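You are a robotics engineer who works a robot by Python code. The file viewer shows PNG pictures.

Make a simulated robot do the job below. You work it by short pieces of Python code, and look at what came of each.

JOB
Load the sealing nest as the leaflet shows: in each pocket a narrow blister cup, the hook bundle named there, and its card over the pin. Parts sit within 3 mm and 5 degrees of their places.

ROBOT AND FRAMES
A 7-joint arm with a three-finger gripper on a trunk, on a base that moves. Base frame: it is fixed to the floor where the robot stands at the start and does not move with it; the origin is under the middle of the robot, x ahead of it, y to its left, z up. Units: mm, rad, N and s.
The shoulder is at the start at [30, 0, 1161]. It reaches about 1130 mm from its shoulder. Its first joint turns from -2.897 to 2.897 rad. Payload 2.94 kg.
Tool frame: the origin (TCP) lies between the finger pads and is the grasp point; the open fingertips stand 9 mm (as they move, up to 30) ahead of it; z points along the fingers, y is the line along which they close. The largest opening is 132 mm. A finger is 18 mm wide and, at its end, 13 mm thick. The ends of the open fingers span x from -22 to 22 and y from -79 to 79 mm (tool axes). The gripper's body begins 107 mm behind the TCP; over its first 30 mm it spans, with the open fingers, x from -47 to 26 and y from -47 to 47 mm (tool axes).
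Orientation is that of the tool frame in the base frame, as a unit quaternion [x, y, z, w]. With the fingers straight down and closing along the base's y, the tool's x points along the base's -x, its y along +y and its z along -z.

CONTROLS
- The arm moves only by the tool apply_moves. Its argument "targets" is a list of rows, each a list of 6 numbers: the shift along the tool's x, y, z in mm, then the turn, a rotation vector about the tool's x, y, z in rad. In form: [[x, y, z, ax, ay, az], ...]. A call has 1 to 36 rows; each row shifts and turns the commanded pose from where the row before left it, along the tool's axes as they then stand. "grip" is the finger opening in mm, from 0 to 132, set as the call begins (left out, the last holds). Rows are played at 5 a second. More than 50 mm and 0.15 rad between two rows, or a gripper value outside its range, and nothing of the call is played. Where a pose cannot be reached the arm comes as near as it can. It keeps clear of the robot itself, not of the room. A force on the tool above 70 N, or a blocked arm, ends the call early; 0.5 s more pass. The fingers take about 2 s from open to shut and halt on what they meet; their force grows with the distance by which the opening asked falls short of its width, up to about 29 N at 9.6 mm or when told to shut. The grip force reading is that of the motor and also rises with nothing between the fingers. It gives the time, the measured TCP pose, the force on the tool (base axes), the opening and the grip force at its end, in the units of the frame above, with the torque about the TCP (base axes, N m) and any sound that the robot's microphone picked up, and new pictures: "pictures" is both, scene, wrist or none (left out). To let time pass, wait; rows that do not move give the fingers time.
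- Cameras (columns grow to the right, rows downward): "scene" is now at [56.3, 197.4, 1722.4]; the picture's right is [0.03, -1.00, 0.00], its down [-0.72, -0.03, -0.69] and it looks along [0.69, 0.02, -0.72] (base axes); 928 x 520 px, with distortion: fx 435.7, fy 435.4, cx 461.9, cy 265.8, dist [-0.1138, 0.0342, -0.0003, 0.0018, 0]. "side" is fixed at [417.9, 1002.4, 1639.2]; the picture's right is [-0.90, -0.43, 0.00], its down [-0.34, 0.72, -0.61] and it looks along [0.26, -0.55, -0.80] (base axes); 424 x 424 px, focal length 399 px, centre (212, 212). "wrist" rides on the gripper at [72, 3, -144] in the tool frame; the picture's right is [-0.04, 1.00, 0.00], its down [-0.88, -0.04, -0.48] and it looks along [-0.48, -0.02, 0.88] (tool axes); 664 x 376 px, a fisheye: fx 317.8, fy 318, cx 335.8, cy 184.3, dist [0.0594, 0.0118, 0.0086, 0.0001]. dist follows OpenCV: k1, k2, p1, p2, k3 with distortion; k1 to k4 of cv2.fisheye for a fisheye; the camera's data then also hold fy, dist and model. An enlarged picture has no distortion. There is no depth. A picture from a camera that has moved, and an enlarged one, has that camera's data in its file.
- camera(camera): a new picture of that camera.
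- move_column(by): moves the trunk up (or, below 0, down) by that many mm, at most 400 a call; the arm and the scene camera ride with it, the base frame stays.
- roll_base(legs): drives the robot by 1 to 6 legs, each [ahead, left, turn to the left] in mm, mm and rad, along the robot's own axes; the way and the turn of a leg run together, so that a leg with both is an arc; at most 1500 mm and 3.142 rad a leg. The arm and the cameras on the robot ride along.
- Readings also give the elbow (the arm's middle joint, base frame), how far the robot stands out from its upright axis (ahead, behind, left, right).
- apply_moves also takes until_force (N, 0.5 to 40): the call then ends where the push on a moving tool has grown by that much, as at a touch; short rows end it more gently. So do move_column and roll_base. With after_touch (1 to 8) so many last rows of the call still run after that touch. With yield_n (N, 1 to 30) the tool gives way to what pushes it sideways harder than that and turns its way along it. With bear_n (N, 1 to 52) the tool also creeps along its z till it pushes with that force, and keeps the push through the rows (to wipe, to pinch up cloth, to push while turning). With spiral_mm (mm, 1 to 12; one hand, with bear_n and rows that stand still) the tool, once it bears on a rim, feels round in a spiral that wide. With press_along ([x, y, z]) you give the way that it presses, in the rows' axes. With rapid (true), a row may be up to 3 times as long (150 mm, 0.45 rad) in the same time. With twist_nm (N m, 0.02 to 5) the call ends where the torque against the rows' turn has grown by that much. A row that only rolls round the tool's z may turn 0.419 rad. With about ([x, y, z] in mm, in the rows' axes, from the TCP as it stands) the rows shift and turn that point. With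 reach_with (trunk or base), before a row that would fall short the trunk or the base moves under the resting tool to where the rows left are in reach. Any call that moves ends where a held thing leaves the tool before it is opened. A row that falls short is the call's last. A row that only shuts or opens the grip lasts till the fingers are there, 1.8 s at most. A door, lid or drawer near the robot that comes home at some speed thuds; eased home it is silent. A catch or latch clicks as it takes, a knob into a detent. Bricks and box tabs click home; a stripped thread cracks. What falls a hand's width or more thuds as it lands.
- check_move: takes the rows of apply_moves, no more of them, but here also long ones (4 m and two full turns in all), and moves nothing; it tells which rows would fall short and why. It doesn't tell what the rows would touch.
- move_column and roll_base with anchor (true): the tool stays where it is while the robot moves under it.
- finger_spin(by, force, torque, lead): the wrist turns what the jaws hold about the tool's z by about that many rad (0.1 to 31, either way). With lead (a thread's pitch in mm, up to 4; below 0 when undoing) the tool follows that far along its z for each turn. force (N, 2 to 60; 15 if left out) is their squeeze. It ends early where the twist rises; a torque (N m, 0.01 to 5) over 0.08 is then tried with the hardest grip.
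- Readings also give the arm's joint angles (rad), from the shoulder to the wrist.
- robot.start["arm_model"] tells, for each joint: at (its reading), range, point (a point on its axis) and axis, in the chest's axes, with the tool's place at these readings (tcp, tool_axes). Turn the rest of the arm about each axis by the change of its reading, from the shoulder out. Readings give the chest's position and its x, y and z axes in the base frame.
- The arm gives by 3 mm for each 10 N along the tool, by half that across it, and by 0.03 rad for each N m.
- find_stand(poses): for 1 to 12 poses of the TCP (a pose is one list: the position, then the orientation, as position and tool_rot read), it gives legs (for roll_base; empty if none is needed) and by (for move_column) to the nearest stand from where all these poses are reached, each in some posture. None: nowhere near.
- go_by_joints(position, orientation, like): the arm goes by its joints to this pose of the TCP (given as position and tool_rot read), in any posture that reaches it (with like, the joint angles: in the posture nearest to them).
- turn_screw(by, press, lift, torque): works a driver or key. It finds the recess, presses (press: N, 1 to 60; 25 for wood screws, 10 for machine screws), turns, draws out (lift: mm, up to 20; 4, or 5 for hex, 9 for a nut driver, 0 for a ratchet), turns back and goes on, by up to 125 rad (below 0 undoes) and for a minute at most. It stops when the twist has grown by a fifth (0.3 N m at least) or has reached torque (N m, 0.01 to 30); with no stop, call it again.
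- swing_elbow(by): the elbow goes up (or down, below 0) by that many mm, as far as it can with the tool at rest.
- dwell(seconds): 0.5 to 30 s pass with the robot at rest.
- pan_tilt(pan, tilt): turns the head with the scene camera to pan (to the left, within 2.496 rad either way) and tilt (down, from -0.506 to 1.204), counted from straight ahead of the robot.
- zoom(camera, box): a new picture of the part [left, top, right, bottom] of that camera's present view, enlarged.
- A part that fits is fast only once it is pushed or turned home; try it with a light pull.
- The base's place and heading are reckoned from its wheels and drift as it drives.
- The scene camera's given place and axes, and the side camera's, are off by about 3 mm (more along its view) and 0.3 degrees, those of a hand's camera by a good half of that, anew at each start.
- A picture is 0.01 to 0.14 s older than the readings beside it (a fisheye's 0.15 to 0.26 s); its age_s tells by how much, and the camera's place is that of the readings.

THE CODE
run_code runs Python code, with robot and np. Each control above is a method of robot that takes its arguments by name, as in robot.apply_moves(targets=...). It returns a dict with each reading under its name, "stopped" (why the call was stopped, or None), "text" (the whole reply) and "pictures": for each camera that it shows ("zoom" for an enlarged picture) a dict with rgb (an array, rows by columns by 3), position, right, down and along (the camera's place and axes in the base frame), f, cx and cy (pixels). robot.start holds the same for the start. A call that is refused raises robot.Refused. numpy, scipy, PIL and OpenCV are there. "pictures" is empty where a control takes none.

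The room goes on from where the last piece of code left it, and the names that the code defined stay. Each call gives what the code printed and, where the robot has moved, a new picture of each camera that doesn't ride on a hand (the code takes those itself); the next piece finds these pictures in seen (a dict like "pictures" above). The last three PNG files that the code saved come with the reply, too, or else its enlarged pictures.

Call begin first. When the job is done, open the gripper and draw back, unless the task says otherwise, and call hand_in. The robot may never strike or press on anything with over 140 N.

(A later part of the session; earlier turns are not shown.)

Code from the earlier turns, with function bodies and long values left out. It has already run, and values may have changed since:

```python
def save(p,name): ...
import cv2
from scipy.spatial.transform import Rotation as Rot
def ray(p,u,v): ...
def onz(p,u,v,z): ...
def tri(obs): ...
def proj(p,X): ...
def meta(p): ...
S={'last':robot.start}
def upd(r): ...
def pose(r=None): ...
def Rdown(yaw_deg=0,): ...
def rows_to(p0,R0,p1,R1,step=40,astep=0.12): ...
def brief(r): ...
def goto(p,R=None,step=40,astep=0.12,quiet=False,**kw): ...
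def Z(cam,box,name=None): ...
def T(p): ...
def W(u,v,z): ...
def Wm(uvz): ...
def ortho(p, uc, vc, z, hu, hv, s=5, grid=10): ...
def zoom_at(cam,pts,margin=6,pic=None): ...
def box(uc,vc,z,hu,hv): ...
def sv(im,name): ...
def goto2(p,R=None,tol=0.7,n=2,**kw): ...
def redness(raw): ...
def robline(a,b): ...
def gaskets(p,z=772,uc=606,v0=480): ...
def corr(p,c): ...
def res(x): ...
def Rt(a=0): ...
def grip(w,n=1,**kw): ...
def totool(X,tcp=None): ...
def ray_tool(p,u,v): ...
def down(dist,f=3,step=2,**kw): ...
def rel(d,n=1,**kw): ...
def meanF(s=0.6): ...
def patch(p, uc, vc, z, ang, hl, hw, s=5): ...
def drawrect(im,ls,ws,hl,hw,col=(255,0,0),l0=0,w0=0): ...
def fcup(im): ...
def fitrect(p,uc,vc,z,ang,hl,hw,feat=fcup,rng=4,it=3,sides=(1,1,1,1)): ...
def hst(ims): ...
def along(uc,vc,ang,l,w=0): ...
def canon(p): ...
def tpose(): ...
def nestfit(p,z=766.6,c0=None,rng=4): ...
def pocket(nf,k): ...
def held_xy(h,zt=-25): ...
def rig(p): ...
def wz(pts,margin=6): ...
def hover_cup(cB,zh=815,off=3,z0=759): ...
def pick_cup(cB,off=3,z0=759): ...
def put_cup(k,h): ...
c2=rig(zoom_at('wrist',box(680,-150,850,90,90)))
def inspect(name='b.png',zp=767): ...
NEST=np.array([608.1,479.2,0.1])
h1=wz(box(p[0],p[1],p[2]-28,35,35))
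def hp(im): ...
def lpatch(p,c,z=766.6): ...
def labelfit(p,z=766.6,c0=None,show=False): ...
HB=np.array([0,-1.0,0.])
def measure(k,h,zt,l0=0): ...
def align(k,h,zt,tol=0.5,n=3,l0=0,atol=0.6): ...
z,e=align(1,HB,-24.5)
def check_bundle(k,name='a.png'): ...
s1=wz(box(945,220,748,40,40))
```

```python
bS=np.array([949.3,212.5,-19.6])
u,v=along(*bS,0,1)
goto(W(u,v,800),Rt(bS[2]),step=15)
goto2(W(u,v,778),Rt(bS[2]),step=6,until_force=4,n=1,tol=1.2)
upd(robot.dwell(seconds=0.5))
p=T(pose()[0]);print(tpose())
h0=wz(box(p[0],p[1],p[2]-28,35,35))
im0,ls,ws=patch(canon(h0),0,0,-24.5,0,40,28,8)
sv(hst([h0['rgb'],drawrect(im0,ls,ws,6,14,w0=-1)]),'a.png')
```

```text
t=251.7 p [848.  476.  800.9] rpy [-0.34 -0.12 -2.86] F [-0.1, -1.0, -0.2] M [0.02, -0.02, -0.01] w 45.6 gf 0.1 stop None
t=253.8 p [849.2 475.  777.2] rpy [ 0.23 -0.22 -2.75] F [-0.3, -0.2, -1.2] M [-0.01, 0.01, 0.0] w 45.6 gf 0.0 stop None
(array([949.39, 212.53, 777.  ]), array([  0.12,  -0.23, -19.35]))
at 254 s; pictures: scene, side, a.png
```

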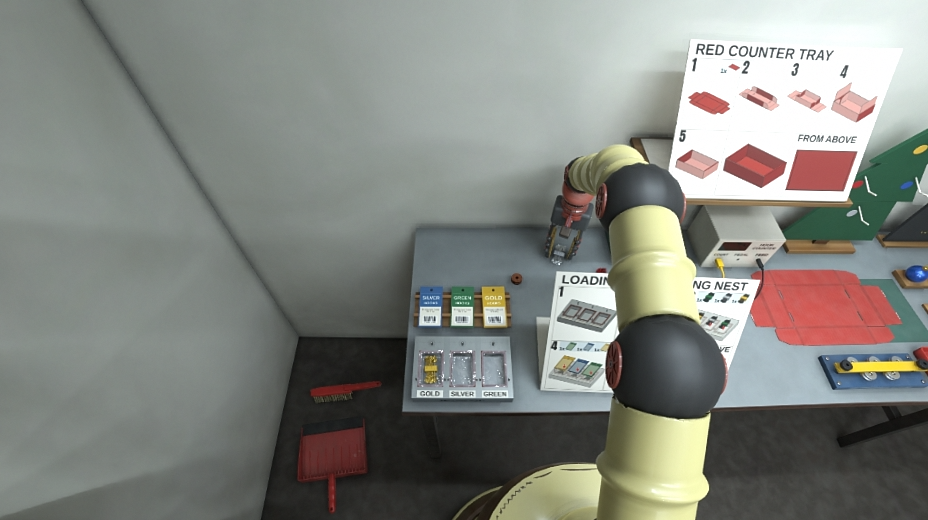

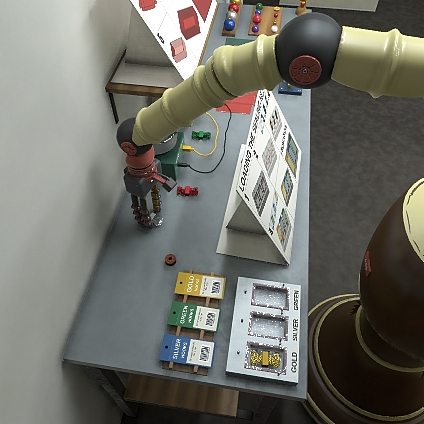

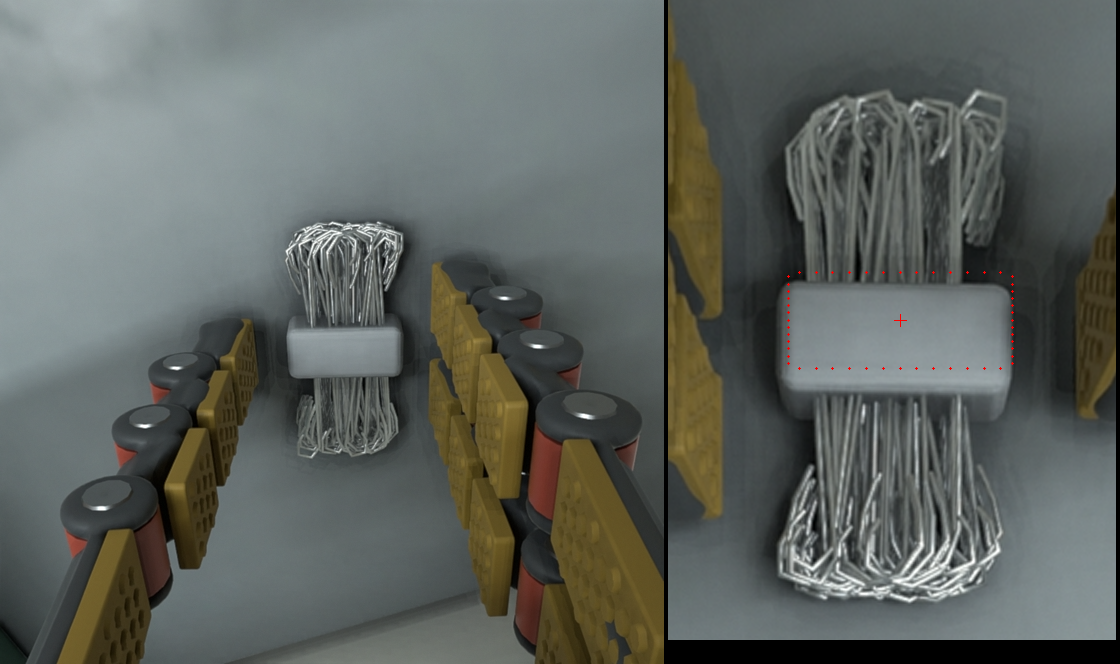

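```python
upd(robot.apply_moves(targets=[[1.6,0,-1.5,0,0,0]]));print(tpose())
grip(34,2);grip(28,4)
zg=pose()[0][2]
rel([0,0,30],3);brief(S['last'])
upd(robot.dwell(seconds=0.5))
p=T(pose()[0])
h2=wz(box(p[0],p[1],p[2]-28,35,35))
im,ls,ws=patch(canon(h2),0,0,-24.8,0,40,28,8)
im1,ls,ws=patch(canon(h1),0,0,-24.8,0,40,28,8)
sv(hst([h2['rgb'],drawrect(im,ls,ws,6,14,w0=-1),drawrect(im1,ls,ws,6,14,w0=-1)]),'a.png')
```

```text
(array([949.99, 212.45, 779.5 ]), array([  0.23,  -0.22, -19.35]))
t=255.8 p [849.7 475.2 779.6] rpy [ 0.12 -0.23 -2.75] F [0.8, -0.8, -0.2] M [0.0, 0.01, -0.01] w 33.6 gf 0.0 stop None
t=257.2 p [849.8 475.5 779.7] rpy [ 0.   -0.11 -2.75] F [0.7, -0.4, 2.0] M [0.0, -0.02, 0.02] w 30.0 gf 5.6 stop None
t=258.3 p [848.6 474.  809.1] rpy [ 0.    0.   -2.75] F [0.6, 0.0, -1.5] M [0.02, -0.03, 0.01] w 30.0 gf 5.7 stop None
at 259 s; pictures: scene, side, a.png
```

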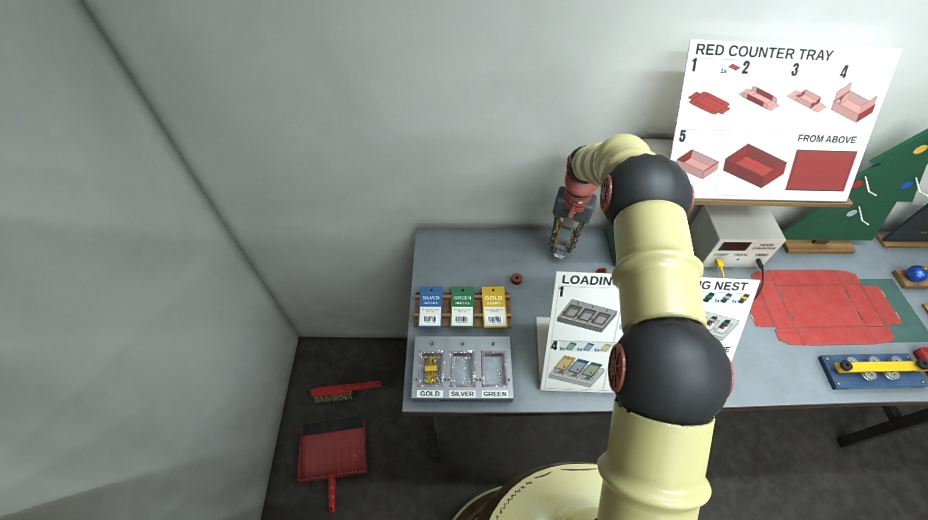

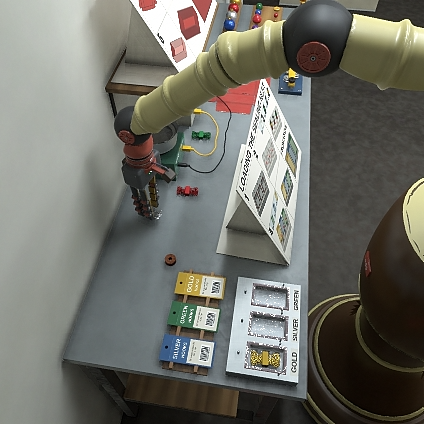

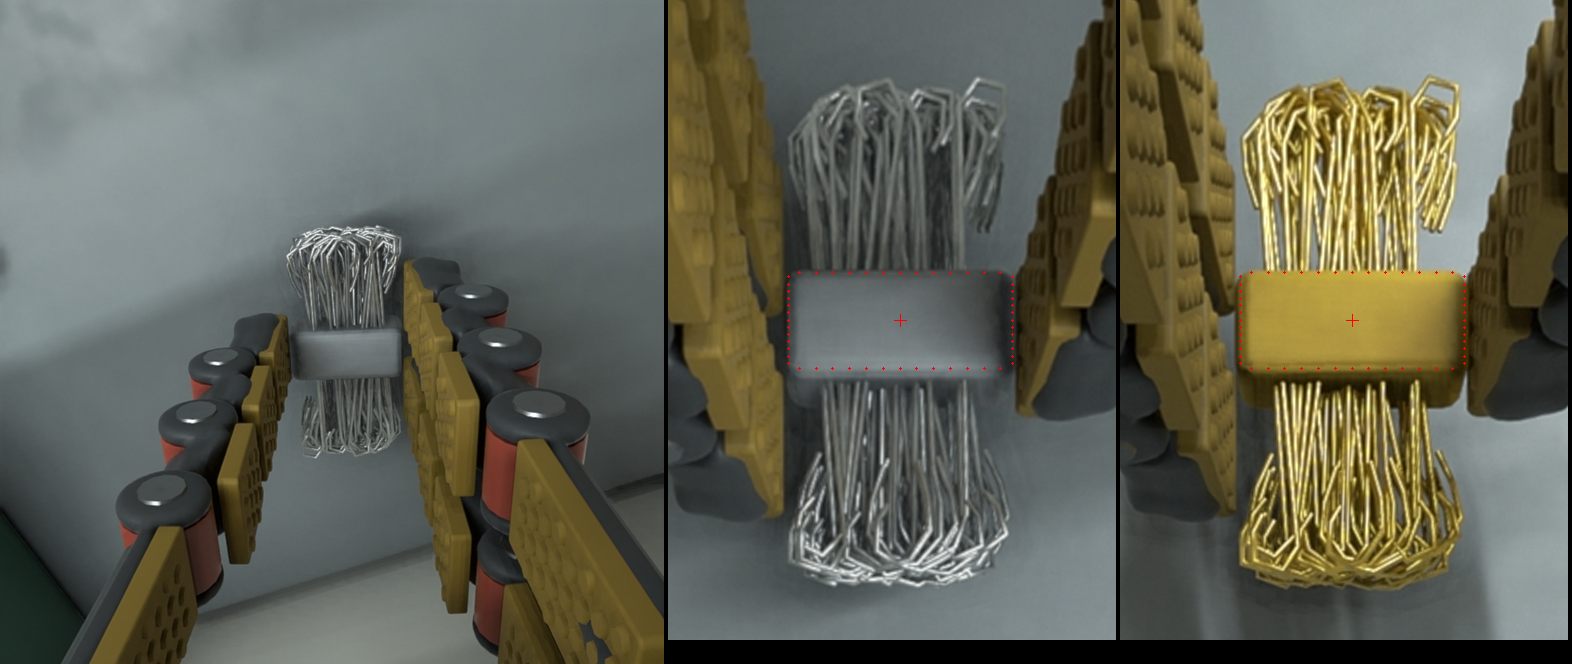

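```python
HB=np.array([0.5,-1.0,0.])
goto(W(920,300,860),Rt(-15),step=25)
goto(W(850,460,860),Rt(0),step=25)
goto(W(612,480,860),Rt(0),step=25)
goto(W(607.5-HB[0],479.2-HB[1],812),Rt(0),step=15)
align(0,HB,-25,tol=1.0,n=1)
r=down(16,2.5,1.0);print(meanF())
rel([0,0,1.0])
z,e=align(0,HB,-25);save(z,'a.png')
```

```text
t=261.0 p [795.1 552.7 859.6] rpy [0.   0.11 1.38] F [0.0, 0.3, -0.3] M [-0.02, 0.0, -0.02] w 30.0 gf 5.9 stop None
t=262.9 p [682.5 681.8 860. ] rpy [ 0.32 -0.16 16.55] F [0.2, 1.0, 0.0] M [-0.02, 0.01, -0.03] w 30.0 gf 6.2 stop None
t=265.4 p [450.2 634.7 859.6] rpy [-0.21  0.15 16.91] F [0.8, 0.3, -0.8] M [0.0, 0.05, 0.04] w 30.0 gf 6.4 stop None
t=266.5 p [445.3 632.4 812.8] rpy [ 0.1  -0.13 16.32] F [0.1, -0.3, 0.2] M [-0.01, -0.03, -0.01] w 30.0 gf 6.3 stop None
nest [609.5  478.58   0.17  15.    -0.14] err [0.82 0.4 ] ang 0.33 [608.13 479.13 813.1 ] [ 0.1  -0.13 -0.16]
t=270.7 p [444.6 634.1 799.3] rpy [ 0.1  -0.13 16.44] F [-1.0, 0.5, -0.1] M [-0.01, 0.02, -0.01] w 30.0 gf 6.5 stop stopped in row 16: the force on the tool changed by as much as was asked; the commanded pose now lies on the row's line, as far along as the tool got
[-0.6 -0.5 -0.6]
nest [608.94 478.85   0.16  14.    -0.43] err [ 0.66 -0.07] ang 0.33 [607.72 479.88 799.4 ] [ 0.1  -0.13 -0.16]
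nest [607.66 479.46   0.11  14.    -0.26] err [-0.18  0.29] ang -0.20 [607.27 480.12 799.5 ] [ 0.1  -0.13  0.31]
at 274 s; pictures: scene, side, a.png
```

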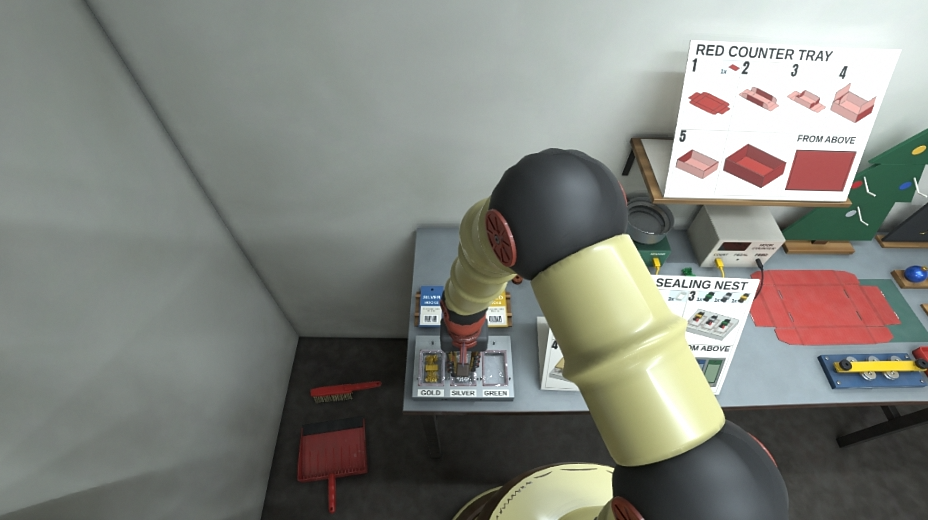

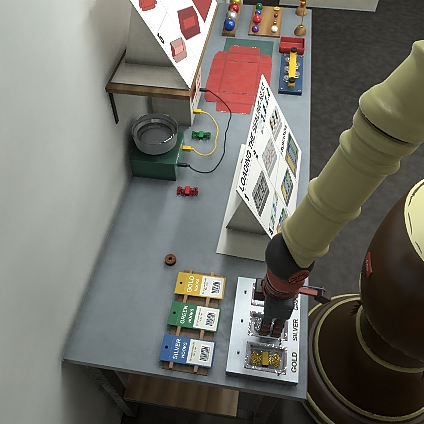

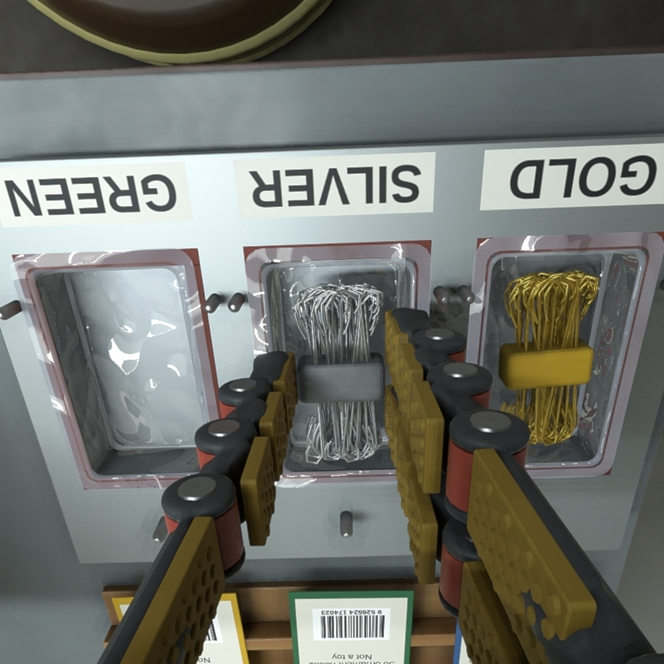

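```python
grip(37,4)
rel([0,0,40],3)
zb2=check_bundle(0)
```

```text
t=275.1 p [445.6 633.3 799.8] rpy [ 0.    0.   16.91] F [0.5, 0.0, -0.8] M [0.01, -0.02, 0.01] w 36.7 gf 0.0 stop None
t=277.4 p [497.4 646.8 850.4] rpy [-0.11  0.02 16.44] F [-0.2, 0.4, -0.5] M [0.01, -0.01, -0.02] w 69.7 gf 0.0 stop None
[608.78 477.73   0.2   14.     0.08]
at 278 s; pictures: scene, side, a.png
```

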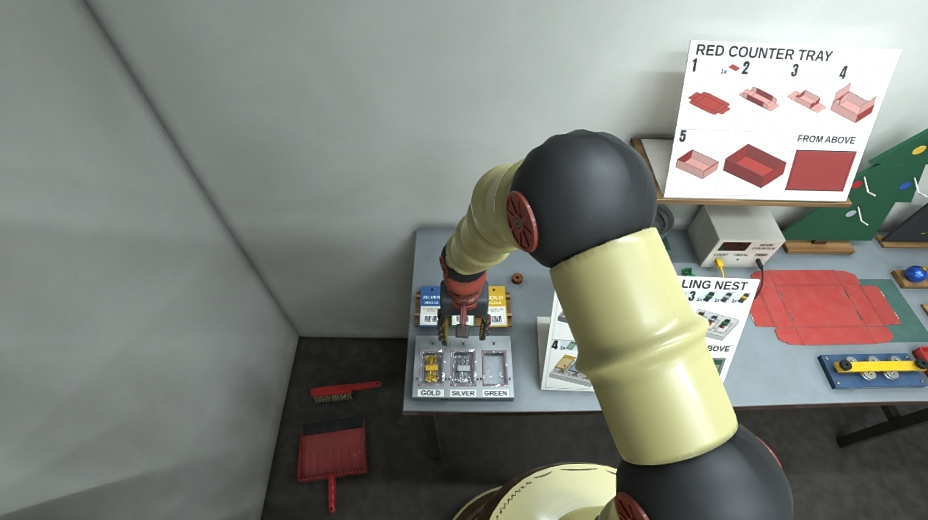

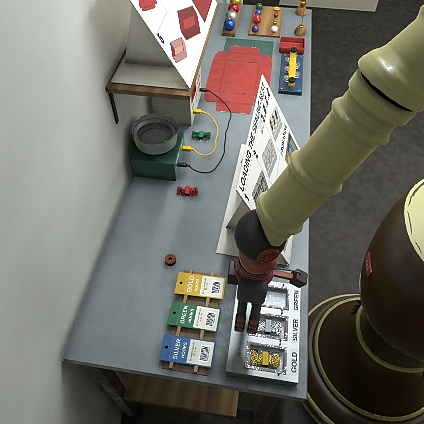

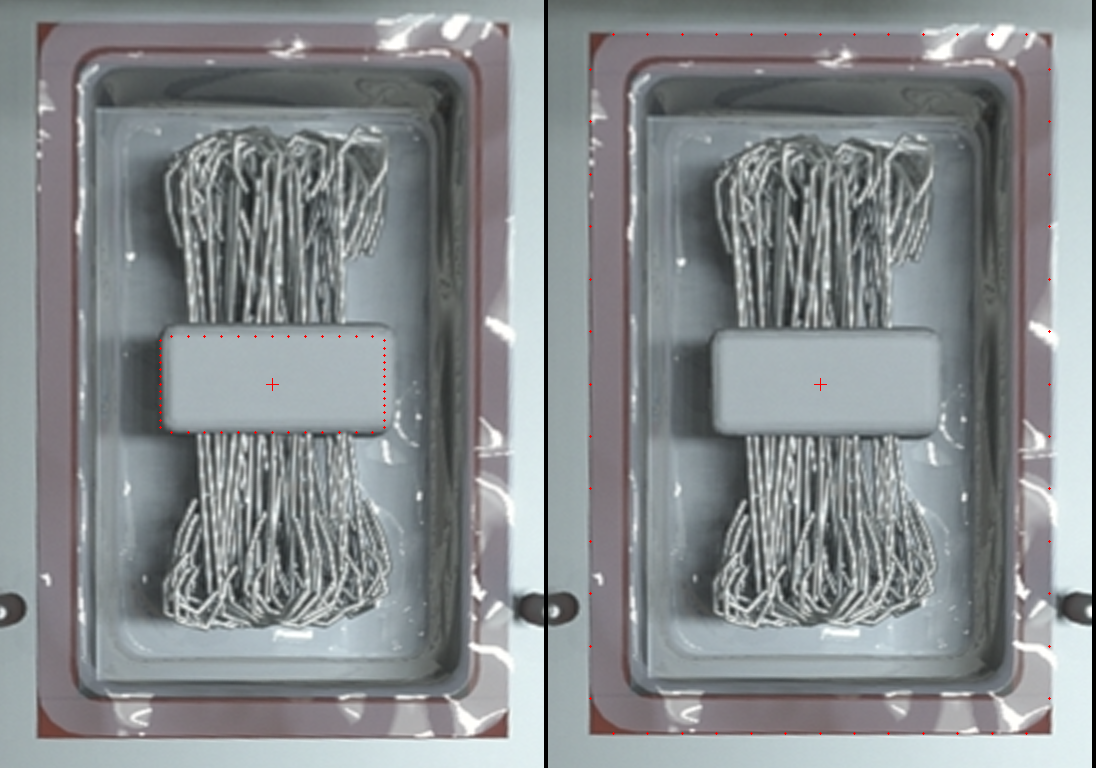

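```python
def Rl(a,lean): 
    # lean>0: fingers point away from the robot (toward tool -x)
    return Rt(a)*Rot.from_rotvec([0,-np.radians(lean),0])
print(T(Rl(0,18).apply([0,0,1])))
goto(W(560,480,1090),Rt(0),grip=46)
goto(W(600,-270,1090),Rt(0))
goto(W(690,-270,960),Rl(0,18),step=30)
upd(robot.dwell(seconds=0.5))
print(S['last']['joint angles'],T(S['last']['elbow']))
p=robot.camera(camera='wrist')['pictures']['wrist'];p['tcp']=pose();w1=rig(p);save(p,'w.png')
k1=wz(box(860,-150,760,90,110));save(k1,'a.png')
zs=Z('scene',[620,150,900,307],'b.png')
```

```text
[ 0.31  0.   -0.95]
t=279.8 p [ 398.3  620.4 1089.3] rpy [-0.13 -0.1  16.44] F [-0.3, 0.0, 0.0] M [-0.05, -0.02, -0.03] w 45.8 gf 0.1 stop None
t=284.9 p [ 655.8  -88.2 1085. ] rpy [ 0.37  0.18 17.02] F [-0.1, -0.8, 0.6] M [0.0, -0.01, 0.01] w 45.8 gf 0.0 stop None
t=286.8 p [737.  -59.8 961.8] rpy [ -0.06 -18.14  16.43] F [-0.4, 0.3, -1.2] M [0.01, -0.01, 0.01] w 45.8 gf 0.0 stop None
[0.958, 0.55, 0.459, 1.213, 0.377, 0.766, -1.21] [ 396.51   24.44 1437.7 ]
at 287 s; pictures: scene, side, w.png, a.png, b.png
```

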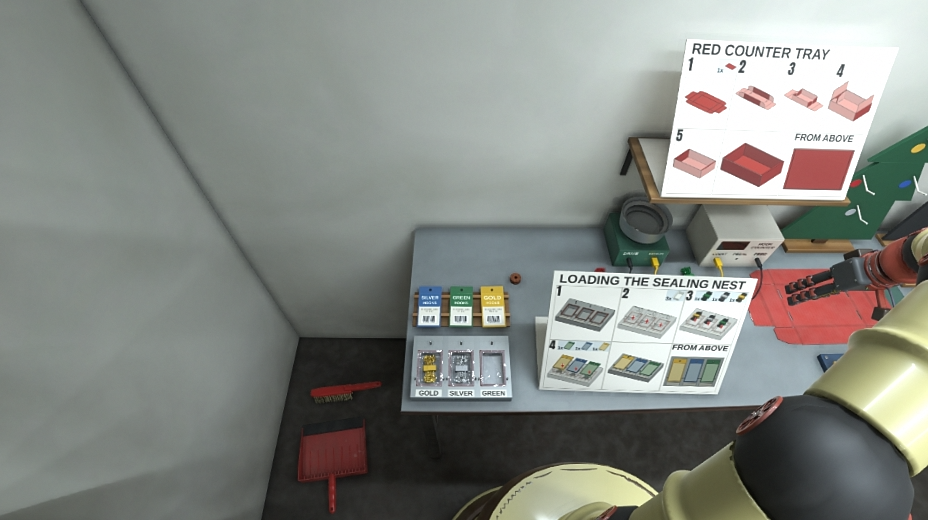

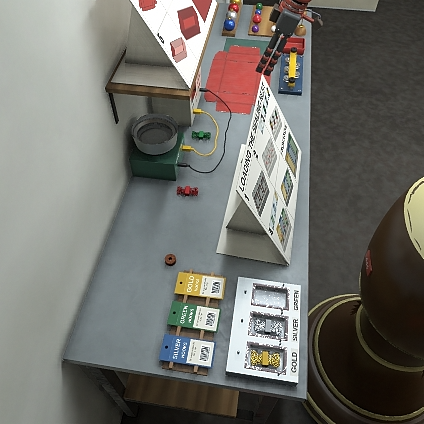

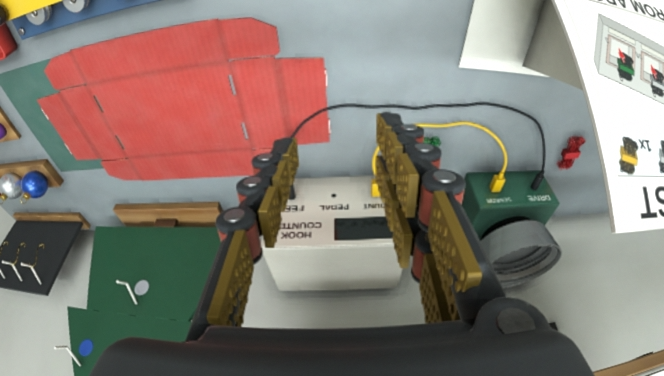

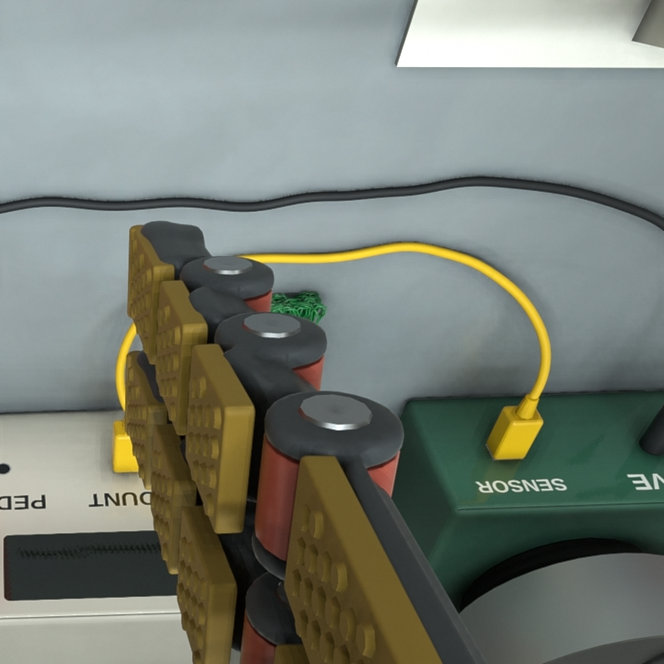

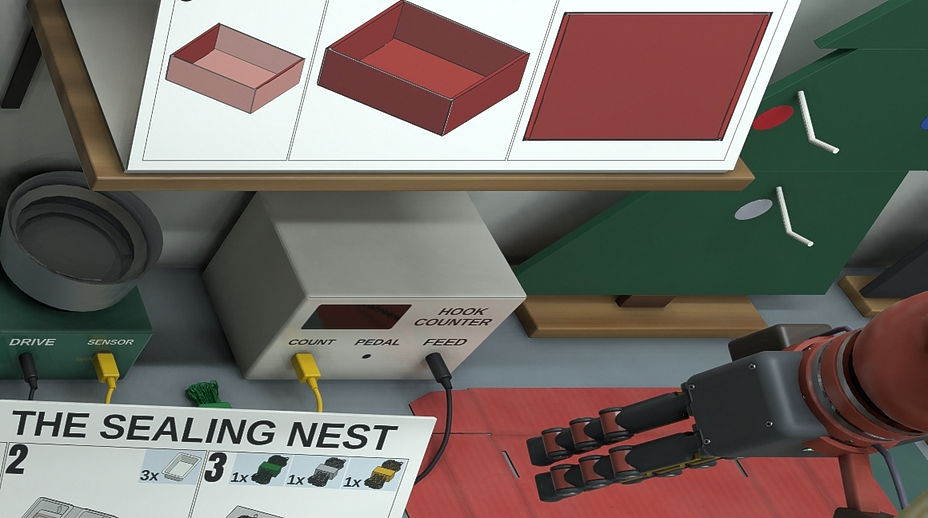

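```python
def onu(p,x,y,u):
    o,d=ray(p,x,y);o=T(o);d=T(d);return o+d*(u-o[0])/d[0]
for u in (840,850,860):
    print(u,'scene bottom',onu(zs,400,191,u),'top',onu(zs,400,176,u),'wrist',onu(w1,640,362,u),onu(w1,610,371,u))
for px in [(575,658),(650,632),(660,655)]: print('c2',onu(c2,*px,850))
sv(cv2.resize(w1['rgb'][300:376,540:664],None,fx=6,fy=6,interpolation=cv2.INTER_CUBIC),'a.png')
p0,R0=pose()
rows=rows_to(p0,R0,W(850,-250,850),Rl(0,18),200,1)+rows_to(W(850,-250,850),Rl(0,18),W(856,-146,830),Rl(4,18),200,1)+rows_to(W(856,-146,830),Rl(4,18),W(860,-145,776),Rl(4,18),200,1)
print(robot.check_move(targets=rows)['text'])
```

```text
840 scene bottom [ 840.   -115.95 1072.79] top [ 840.   -107.93 1087.34] wrist [ 840.      2.22 1060.68] [ 840.    -36.23 1060.05]
850 scene bottom [ 850.   -125.65 1062.35] top [ 850.   -117.5  1077.13] wrist [ 850.     12.38 1060.21] [ 850.    -27.52 1059.56]
860 scene bottom [ 860.   -135.34 1051.9 ] top [ 860.   -127.06 1066.92] wrist [ 860.     22.54 1059.75] [ 860.    -18.81 1059.07]
c2 [ 850.   -138.32 1063.46]
c2 [ 850.   -106.08 1060.78]
c2 [ 850.   -111.25 1068.87]
every row is in reach
at 287 s; pictures: scene, side, a.png
```

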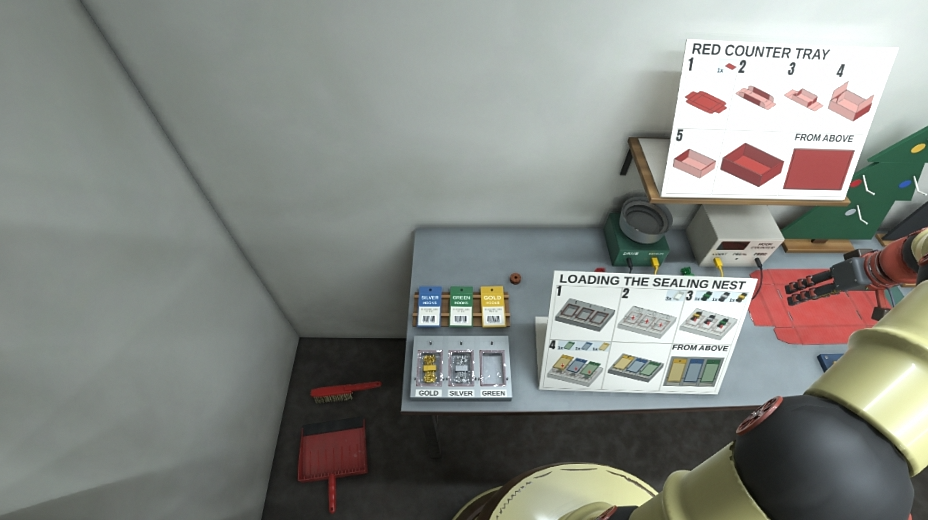

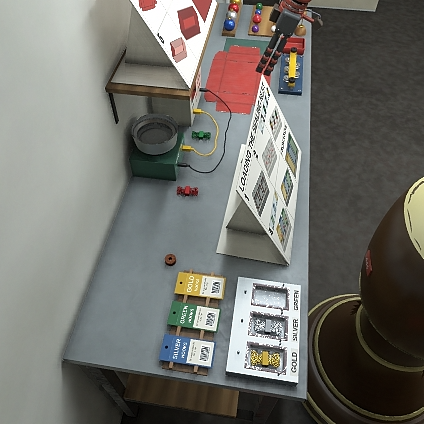

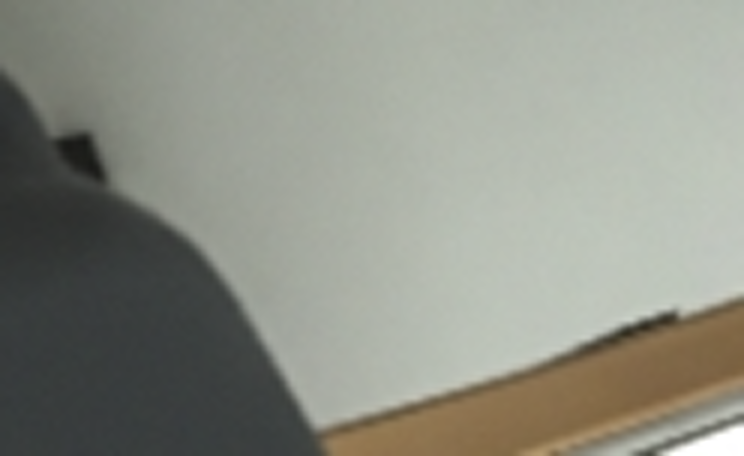

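```python
goto(W(810,-250,860),Rl(2,18),step=25)
goto(W(840,-170,835),Rl(4,18),step=20,until_force=5)
upd(robot.dwell(seconds=0.5))
print(S['last']['joint angles'],T(S['last']['elbow']))
k2=wz(box(869,-144,750,45,45));sv(hst([k2['rgb'],ortho(k2,869,-144,753,45,35,7,5)[0]]),'a.png')
zs=Z('side',[170,0,330,160],'b.png')
zs=Z('scene',[640,150,928,312],'c.png')
```

```text
t=289.9 p [848.2  -8.9 862.1] rpy [  0.14 -17.97  18.27] F [-0.3, 0.0, -0.8] M [-0.05, -0.05, 0.01] w 45.8 gf 0.0 stop None
t=294.0 p [854.1  78.3 834.4] rpy [  0.2  -18.17  20.63] F [-0.5, -0.1, 0.7] M [-0.01, 0.04, -0.01] w 45.8 gf 0.0 stop None
[0.709, 0.796, 0.469, 1.054, 0.387, 0.627, -1.073] [ 500.07   42.09 1346.8 ]
at 295 s; pictures: scene, side, a.png, b.png, c.png
```

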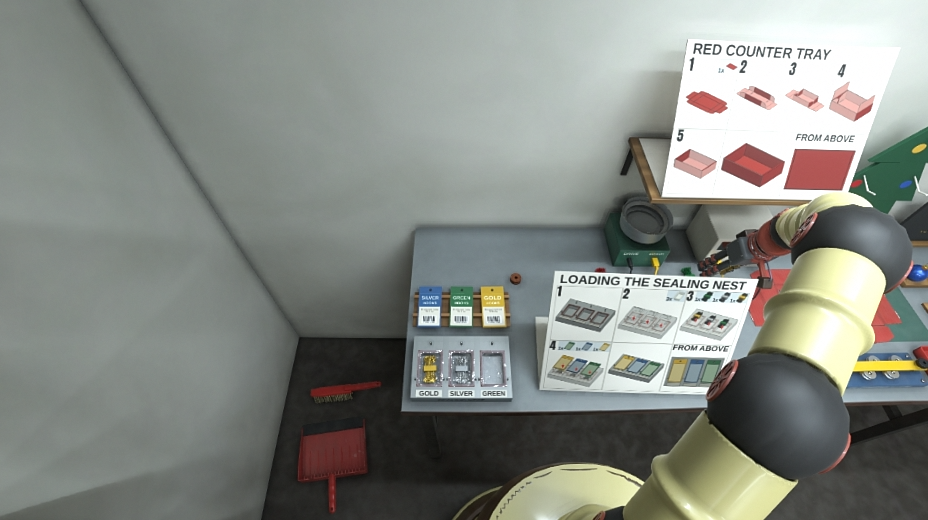

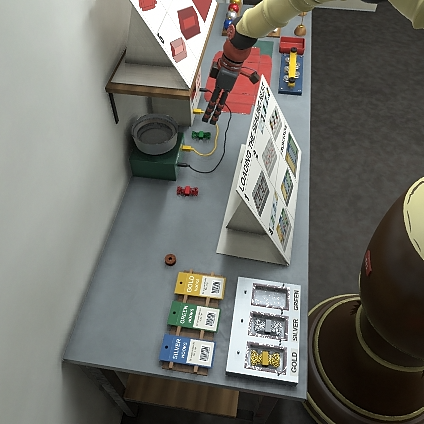

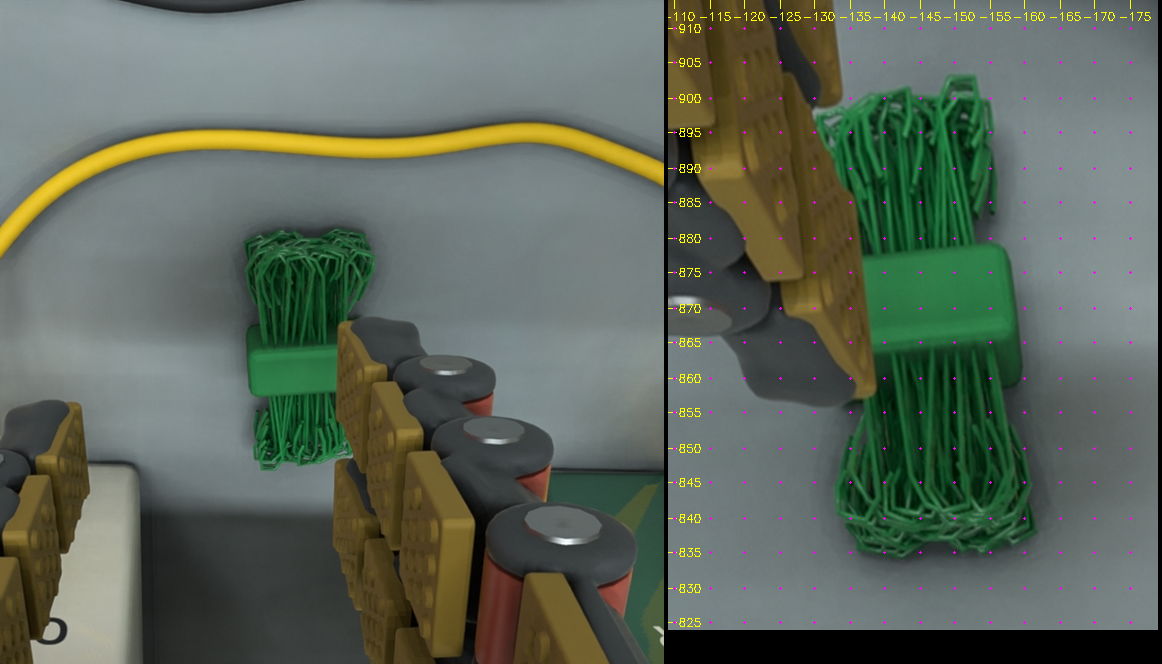

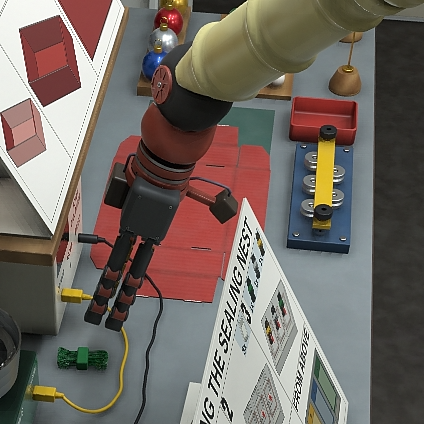

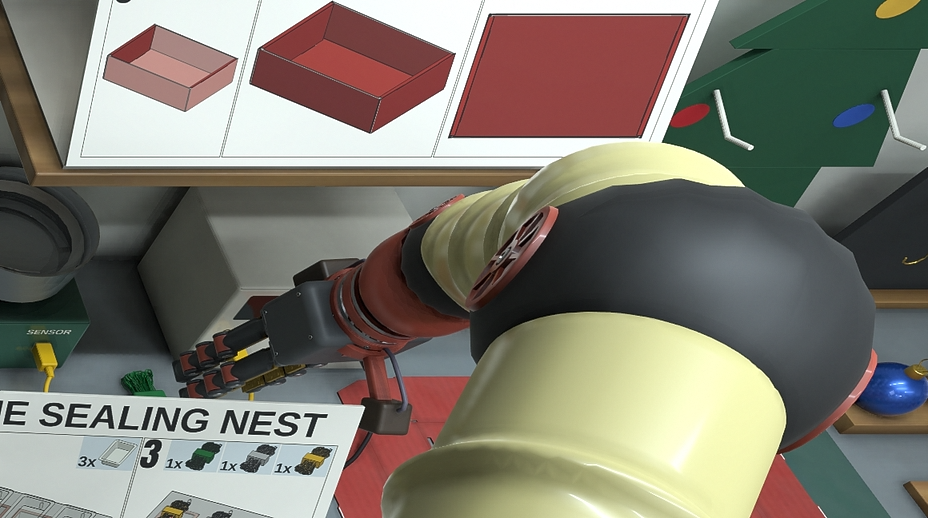

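```python
bN=np.array([871.5,-144.0,5.0])
RG=Rl(bN[2],18)
u,v=along(*bN,-2,1)
tip=W(u,v,748);tcpG=tip-RG.apply([0,0,30]);print(T(tcpG))
goto(tcpG+[0,0,35],RG,step=10,until_force=4)
goto2(tcpG+[0,0,12],RG,step=6,until_force=4,n=1,tol=1.2)
upd(robot.dwell(seconds=0.5))
k3=wz(box(869,-144,750,40,40));sv(hst([k3['rgb'],ortho(k3,869,-144,753,45,35,7,5)[0]]),'a.png')
print(S['last']['joint angles'],T(S['last']['elbow']),T(pose()[0]+pose()[1].apply([0,0,30])))
zs=Z('side',[170,0,330,160],'b.png')
```

```text
[ 860.19 -143.99  776.53]
t=296.6 p [864.9 107.6 810.2] rpy [ -0.13 -17.79  21.73] F [-0.7, 1.1, -0.1] M [0.02, 0.03, 0.02] w 45.8 gf 0.1 stop None
t=298.7 p [865.6 107.2 788.7] rpy [ -0.07 -18.15  21.61] F [-0.2, -0.8, -0.4] M [-0.01, 0.02, 0.0] w 45.8 gf 0.0 stop None
[0.665, 0.864, 0.485, 1.018, 0.408, 0.569, -1.079] [ 523.     46.21 1315.1 ] [ 869.75 -143.86  760.09]
at 299 s; pictures: scene, side, a.png, b.png
```

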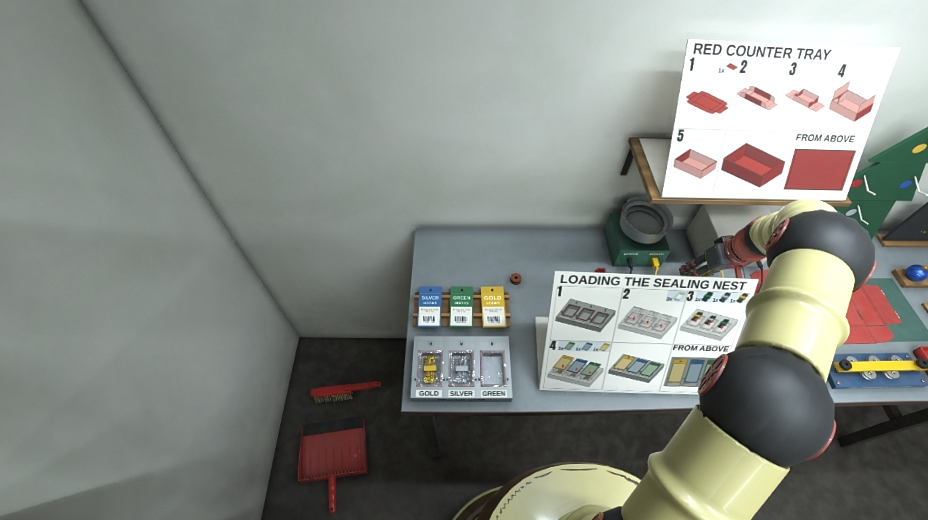

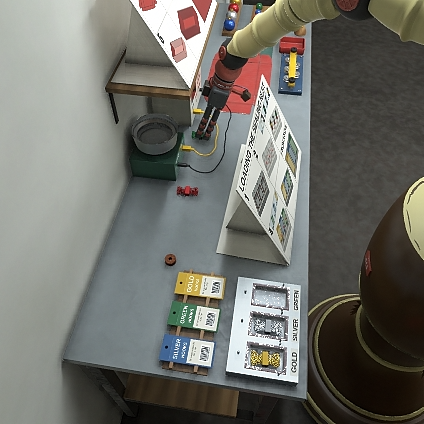

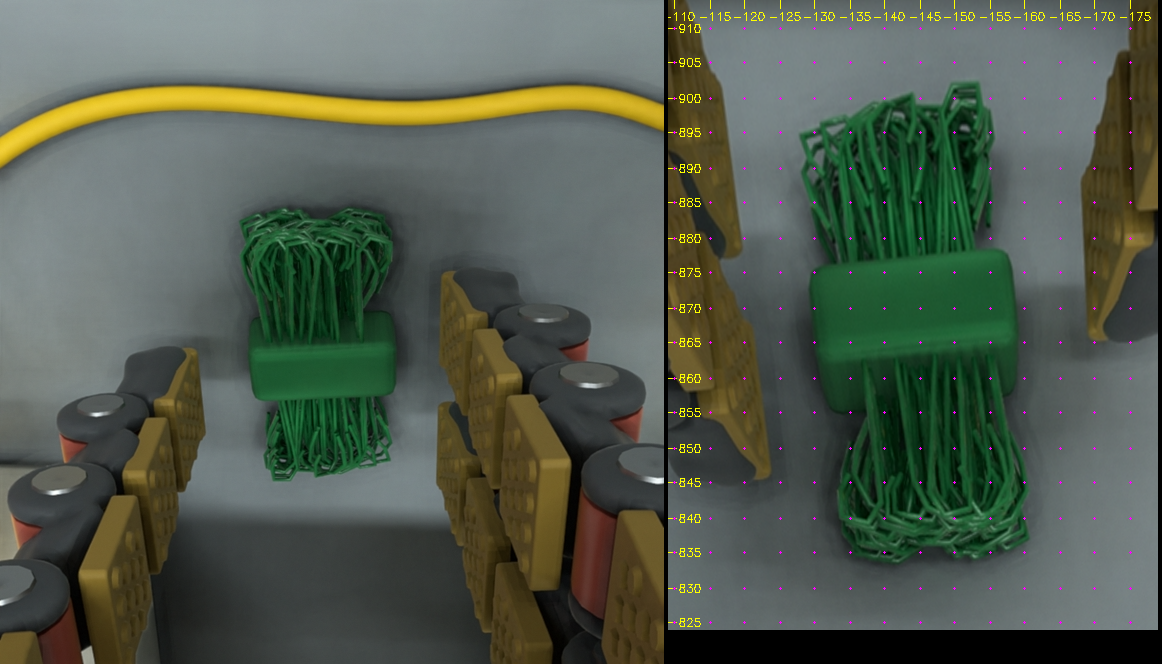

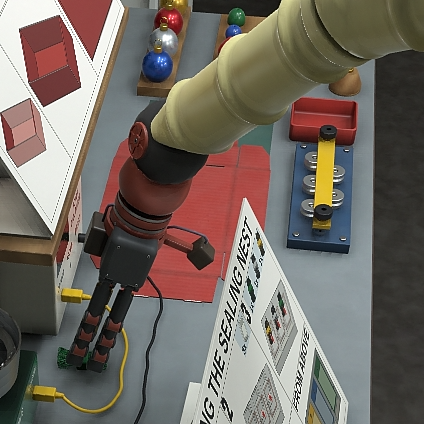

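```python
r=down(17,2.5,1.0);print(meanF(),tpose())
rel([0,0,2.0]);print(tpose())
grip(34,2);grip(26.5,4)
zgN=pose()[0][2]
rel([-3,0,25],4);brief(S['last'])
upd(robot.dwell(seconds=0.5))
k4=wz(box(866,-144,775,40,40));save(k4,'a.png')
zs=Z('side',[170,70,250,150],'b.png')
```

```text
t=302.6 p [866.8 107.7 775.2] rpy [  0.05 -18.17  21.59] F [0.8, -0.1, 0.0] M [0.05, 0.01, 0.0] w 45.8 gf 0.0 stop stopped in row 15: the force on the tool changed by as much as was asked; the commanded pose now lies on the row's line, as far along as the tool got
[-0.2  0.2  0.6] (array([ 861.44, -144.42,  775.2 ]), array([ -0.07, -18.15,   5.01]))
(array([ 861.03, -144.4 ,  776.8 ]), array([ -0.07, -18.15,   5.01]))
t=304.7 p [866.4 107.7 776.6] rpy [ -0.04 -18.03  21.6 ] F [0.4, 0.1, 0.6] M [0.0, -0.05, 0.02] w 33.4 gf 0.1 stop None
t=306.1 p [866.1 107.3 777.7] rpy [ -0.04 -18.03  21.6 ] F [-0.4, 0.2, 0.2] M [0.04, 0.02, 0.04] w 30.1 gf 7.5 stop None
t=308.1 p [861.8 106.4 802.3] rpy [ -0.04 -18.03  21.6 ] F [-0.1, -0.1, 0.0] M [-0.02, 0.0, 0.0] w 30.1 gf 7.8 stop None
at 309 s; pictures: scene, side, a.png, b.png
```

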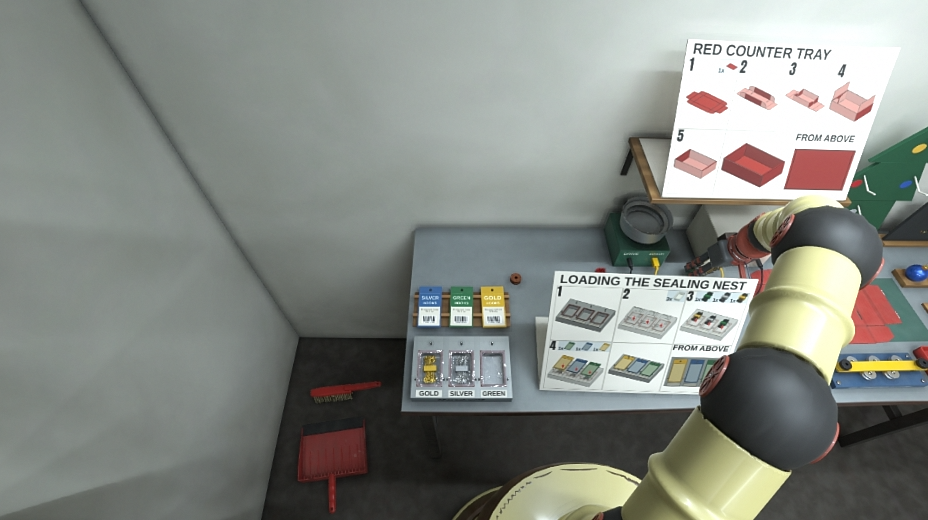

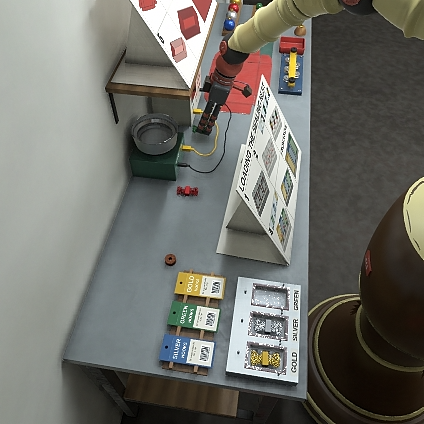

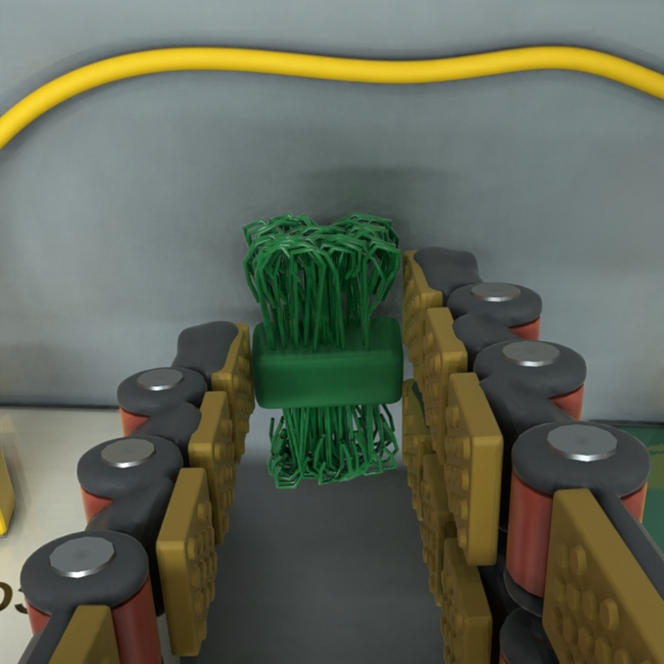

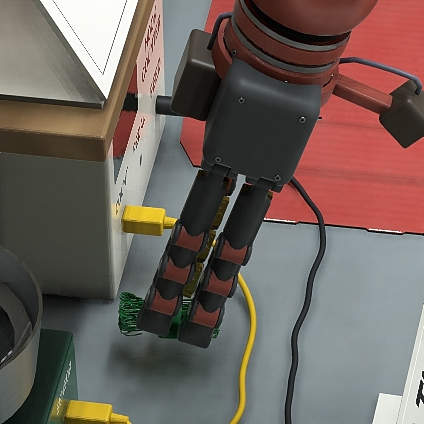

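```python
goto(W(840,-170,838),RG,step=12)
goto(W(800,-240,850),RG,step=20)
RG2=Rl(0,18)
goto(W(640,-235,840),RG2,step=25)
goto(W(640,-235,790),RG2,step=12)
r=down(18,2.5,0.8);print(meanF(),tpose())
grip(46,3)
rel([0,0,35],3)
goto(W(650,-235,815),Rt(0),step=20)
upd(robot.dwell(seconds=0.5))
k5=wz(box(650,-235,750,40,40));sv(hst([k5['rgb'],ortho(k5,650,-235,753,45,35,7,5)[0]]),'a.png')
```

```text
t=309.8 p [855.   76.4 838.2] rpy [  0.05 -18.05  21.7 ] F [-0.4, 0.2, -0.7] M [0.0, 0.04, 0.03] w 30.1 gf 8.2 stop None
t=311.3 p [834.   -0.2 850.2] rpy [  0.05 -18.05  21.7 ] F [-0.4, 0.3, -0.7] M [-0.03, 0.01, -0.01] w 30.1 gf 7.8 stop None
t=313.1 p [681.6 -40.3 839.3] rpy [ -0.06 -18.14  16.43] F [-0.1, 0.5, -0.9] M [0.02, 0.04, -0.01] w 30.1 gf 7.7 stop None
t=314.5 p [680.3 -43.8 789.5] rpy [  0.09 -17.91  16.39] F [0.2, -0.2, -0.4] M [-0.02, 0.0, -0.02] w 30.1 gf 7.9 stop None
t=319.4 p [678.4 -45.  777.7] rpy [ -0.06 -18.02  16.55] F [0.9, -0.1, 0.9] M [0.04, -0.01, 0.01] w 30.1 gf 7.9 stop stopped in row 22: the force on the tool changed by as much as was asked; the commanded pose now lies on the row's line, as far along as the tool got
[-0.6 -0.1  1.4] (array([ 637.2 , -236.81,  777.7 ]), array([ -0.06, -18.02,  -0.05]))
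t=321.4 p [678.2 -44.9 777.7] rpy [ -0.04 -17.89  16.53] F [0.8, 0.3, -0.1] M [0.0, 0.02, 0.02] w 45.7 gf 0.1 stop None
t=323.6 p [691.3 -39.7 814.2] rpy [-0.06  0.36 16.68] F [0.2, 0.5, 0.6] M [0.01, 0.01, 0.01] w 45.7 gf 0.1 stop None
at 324 s; pictures: scene, side, a.png
```

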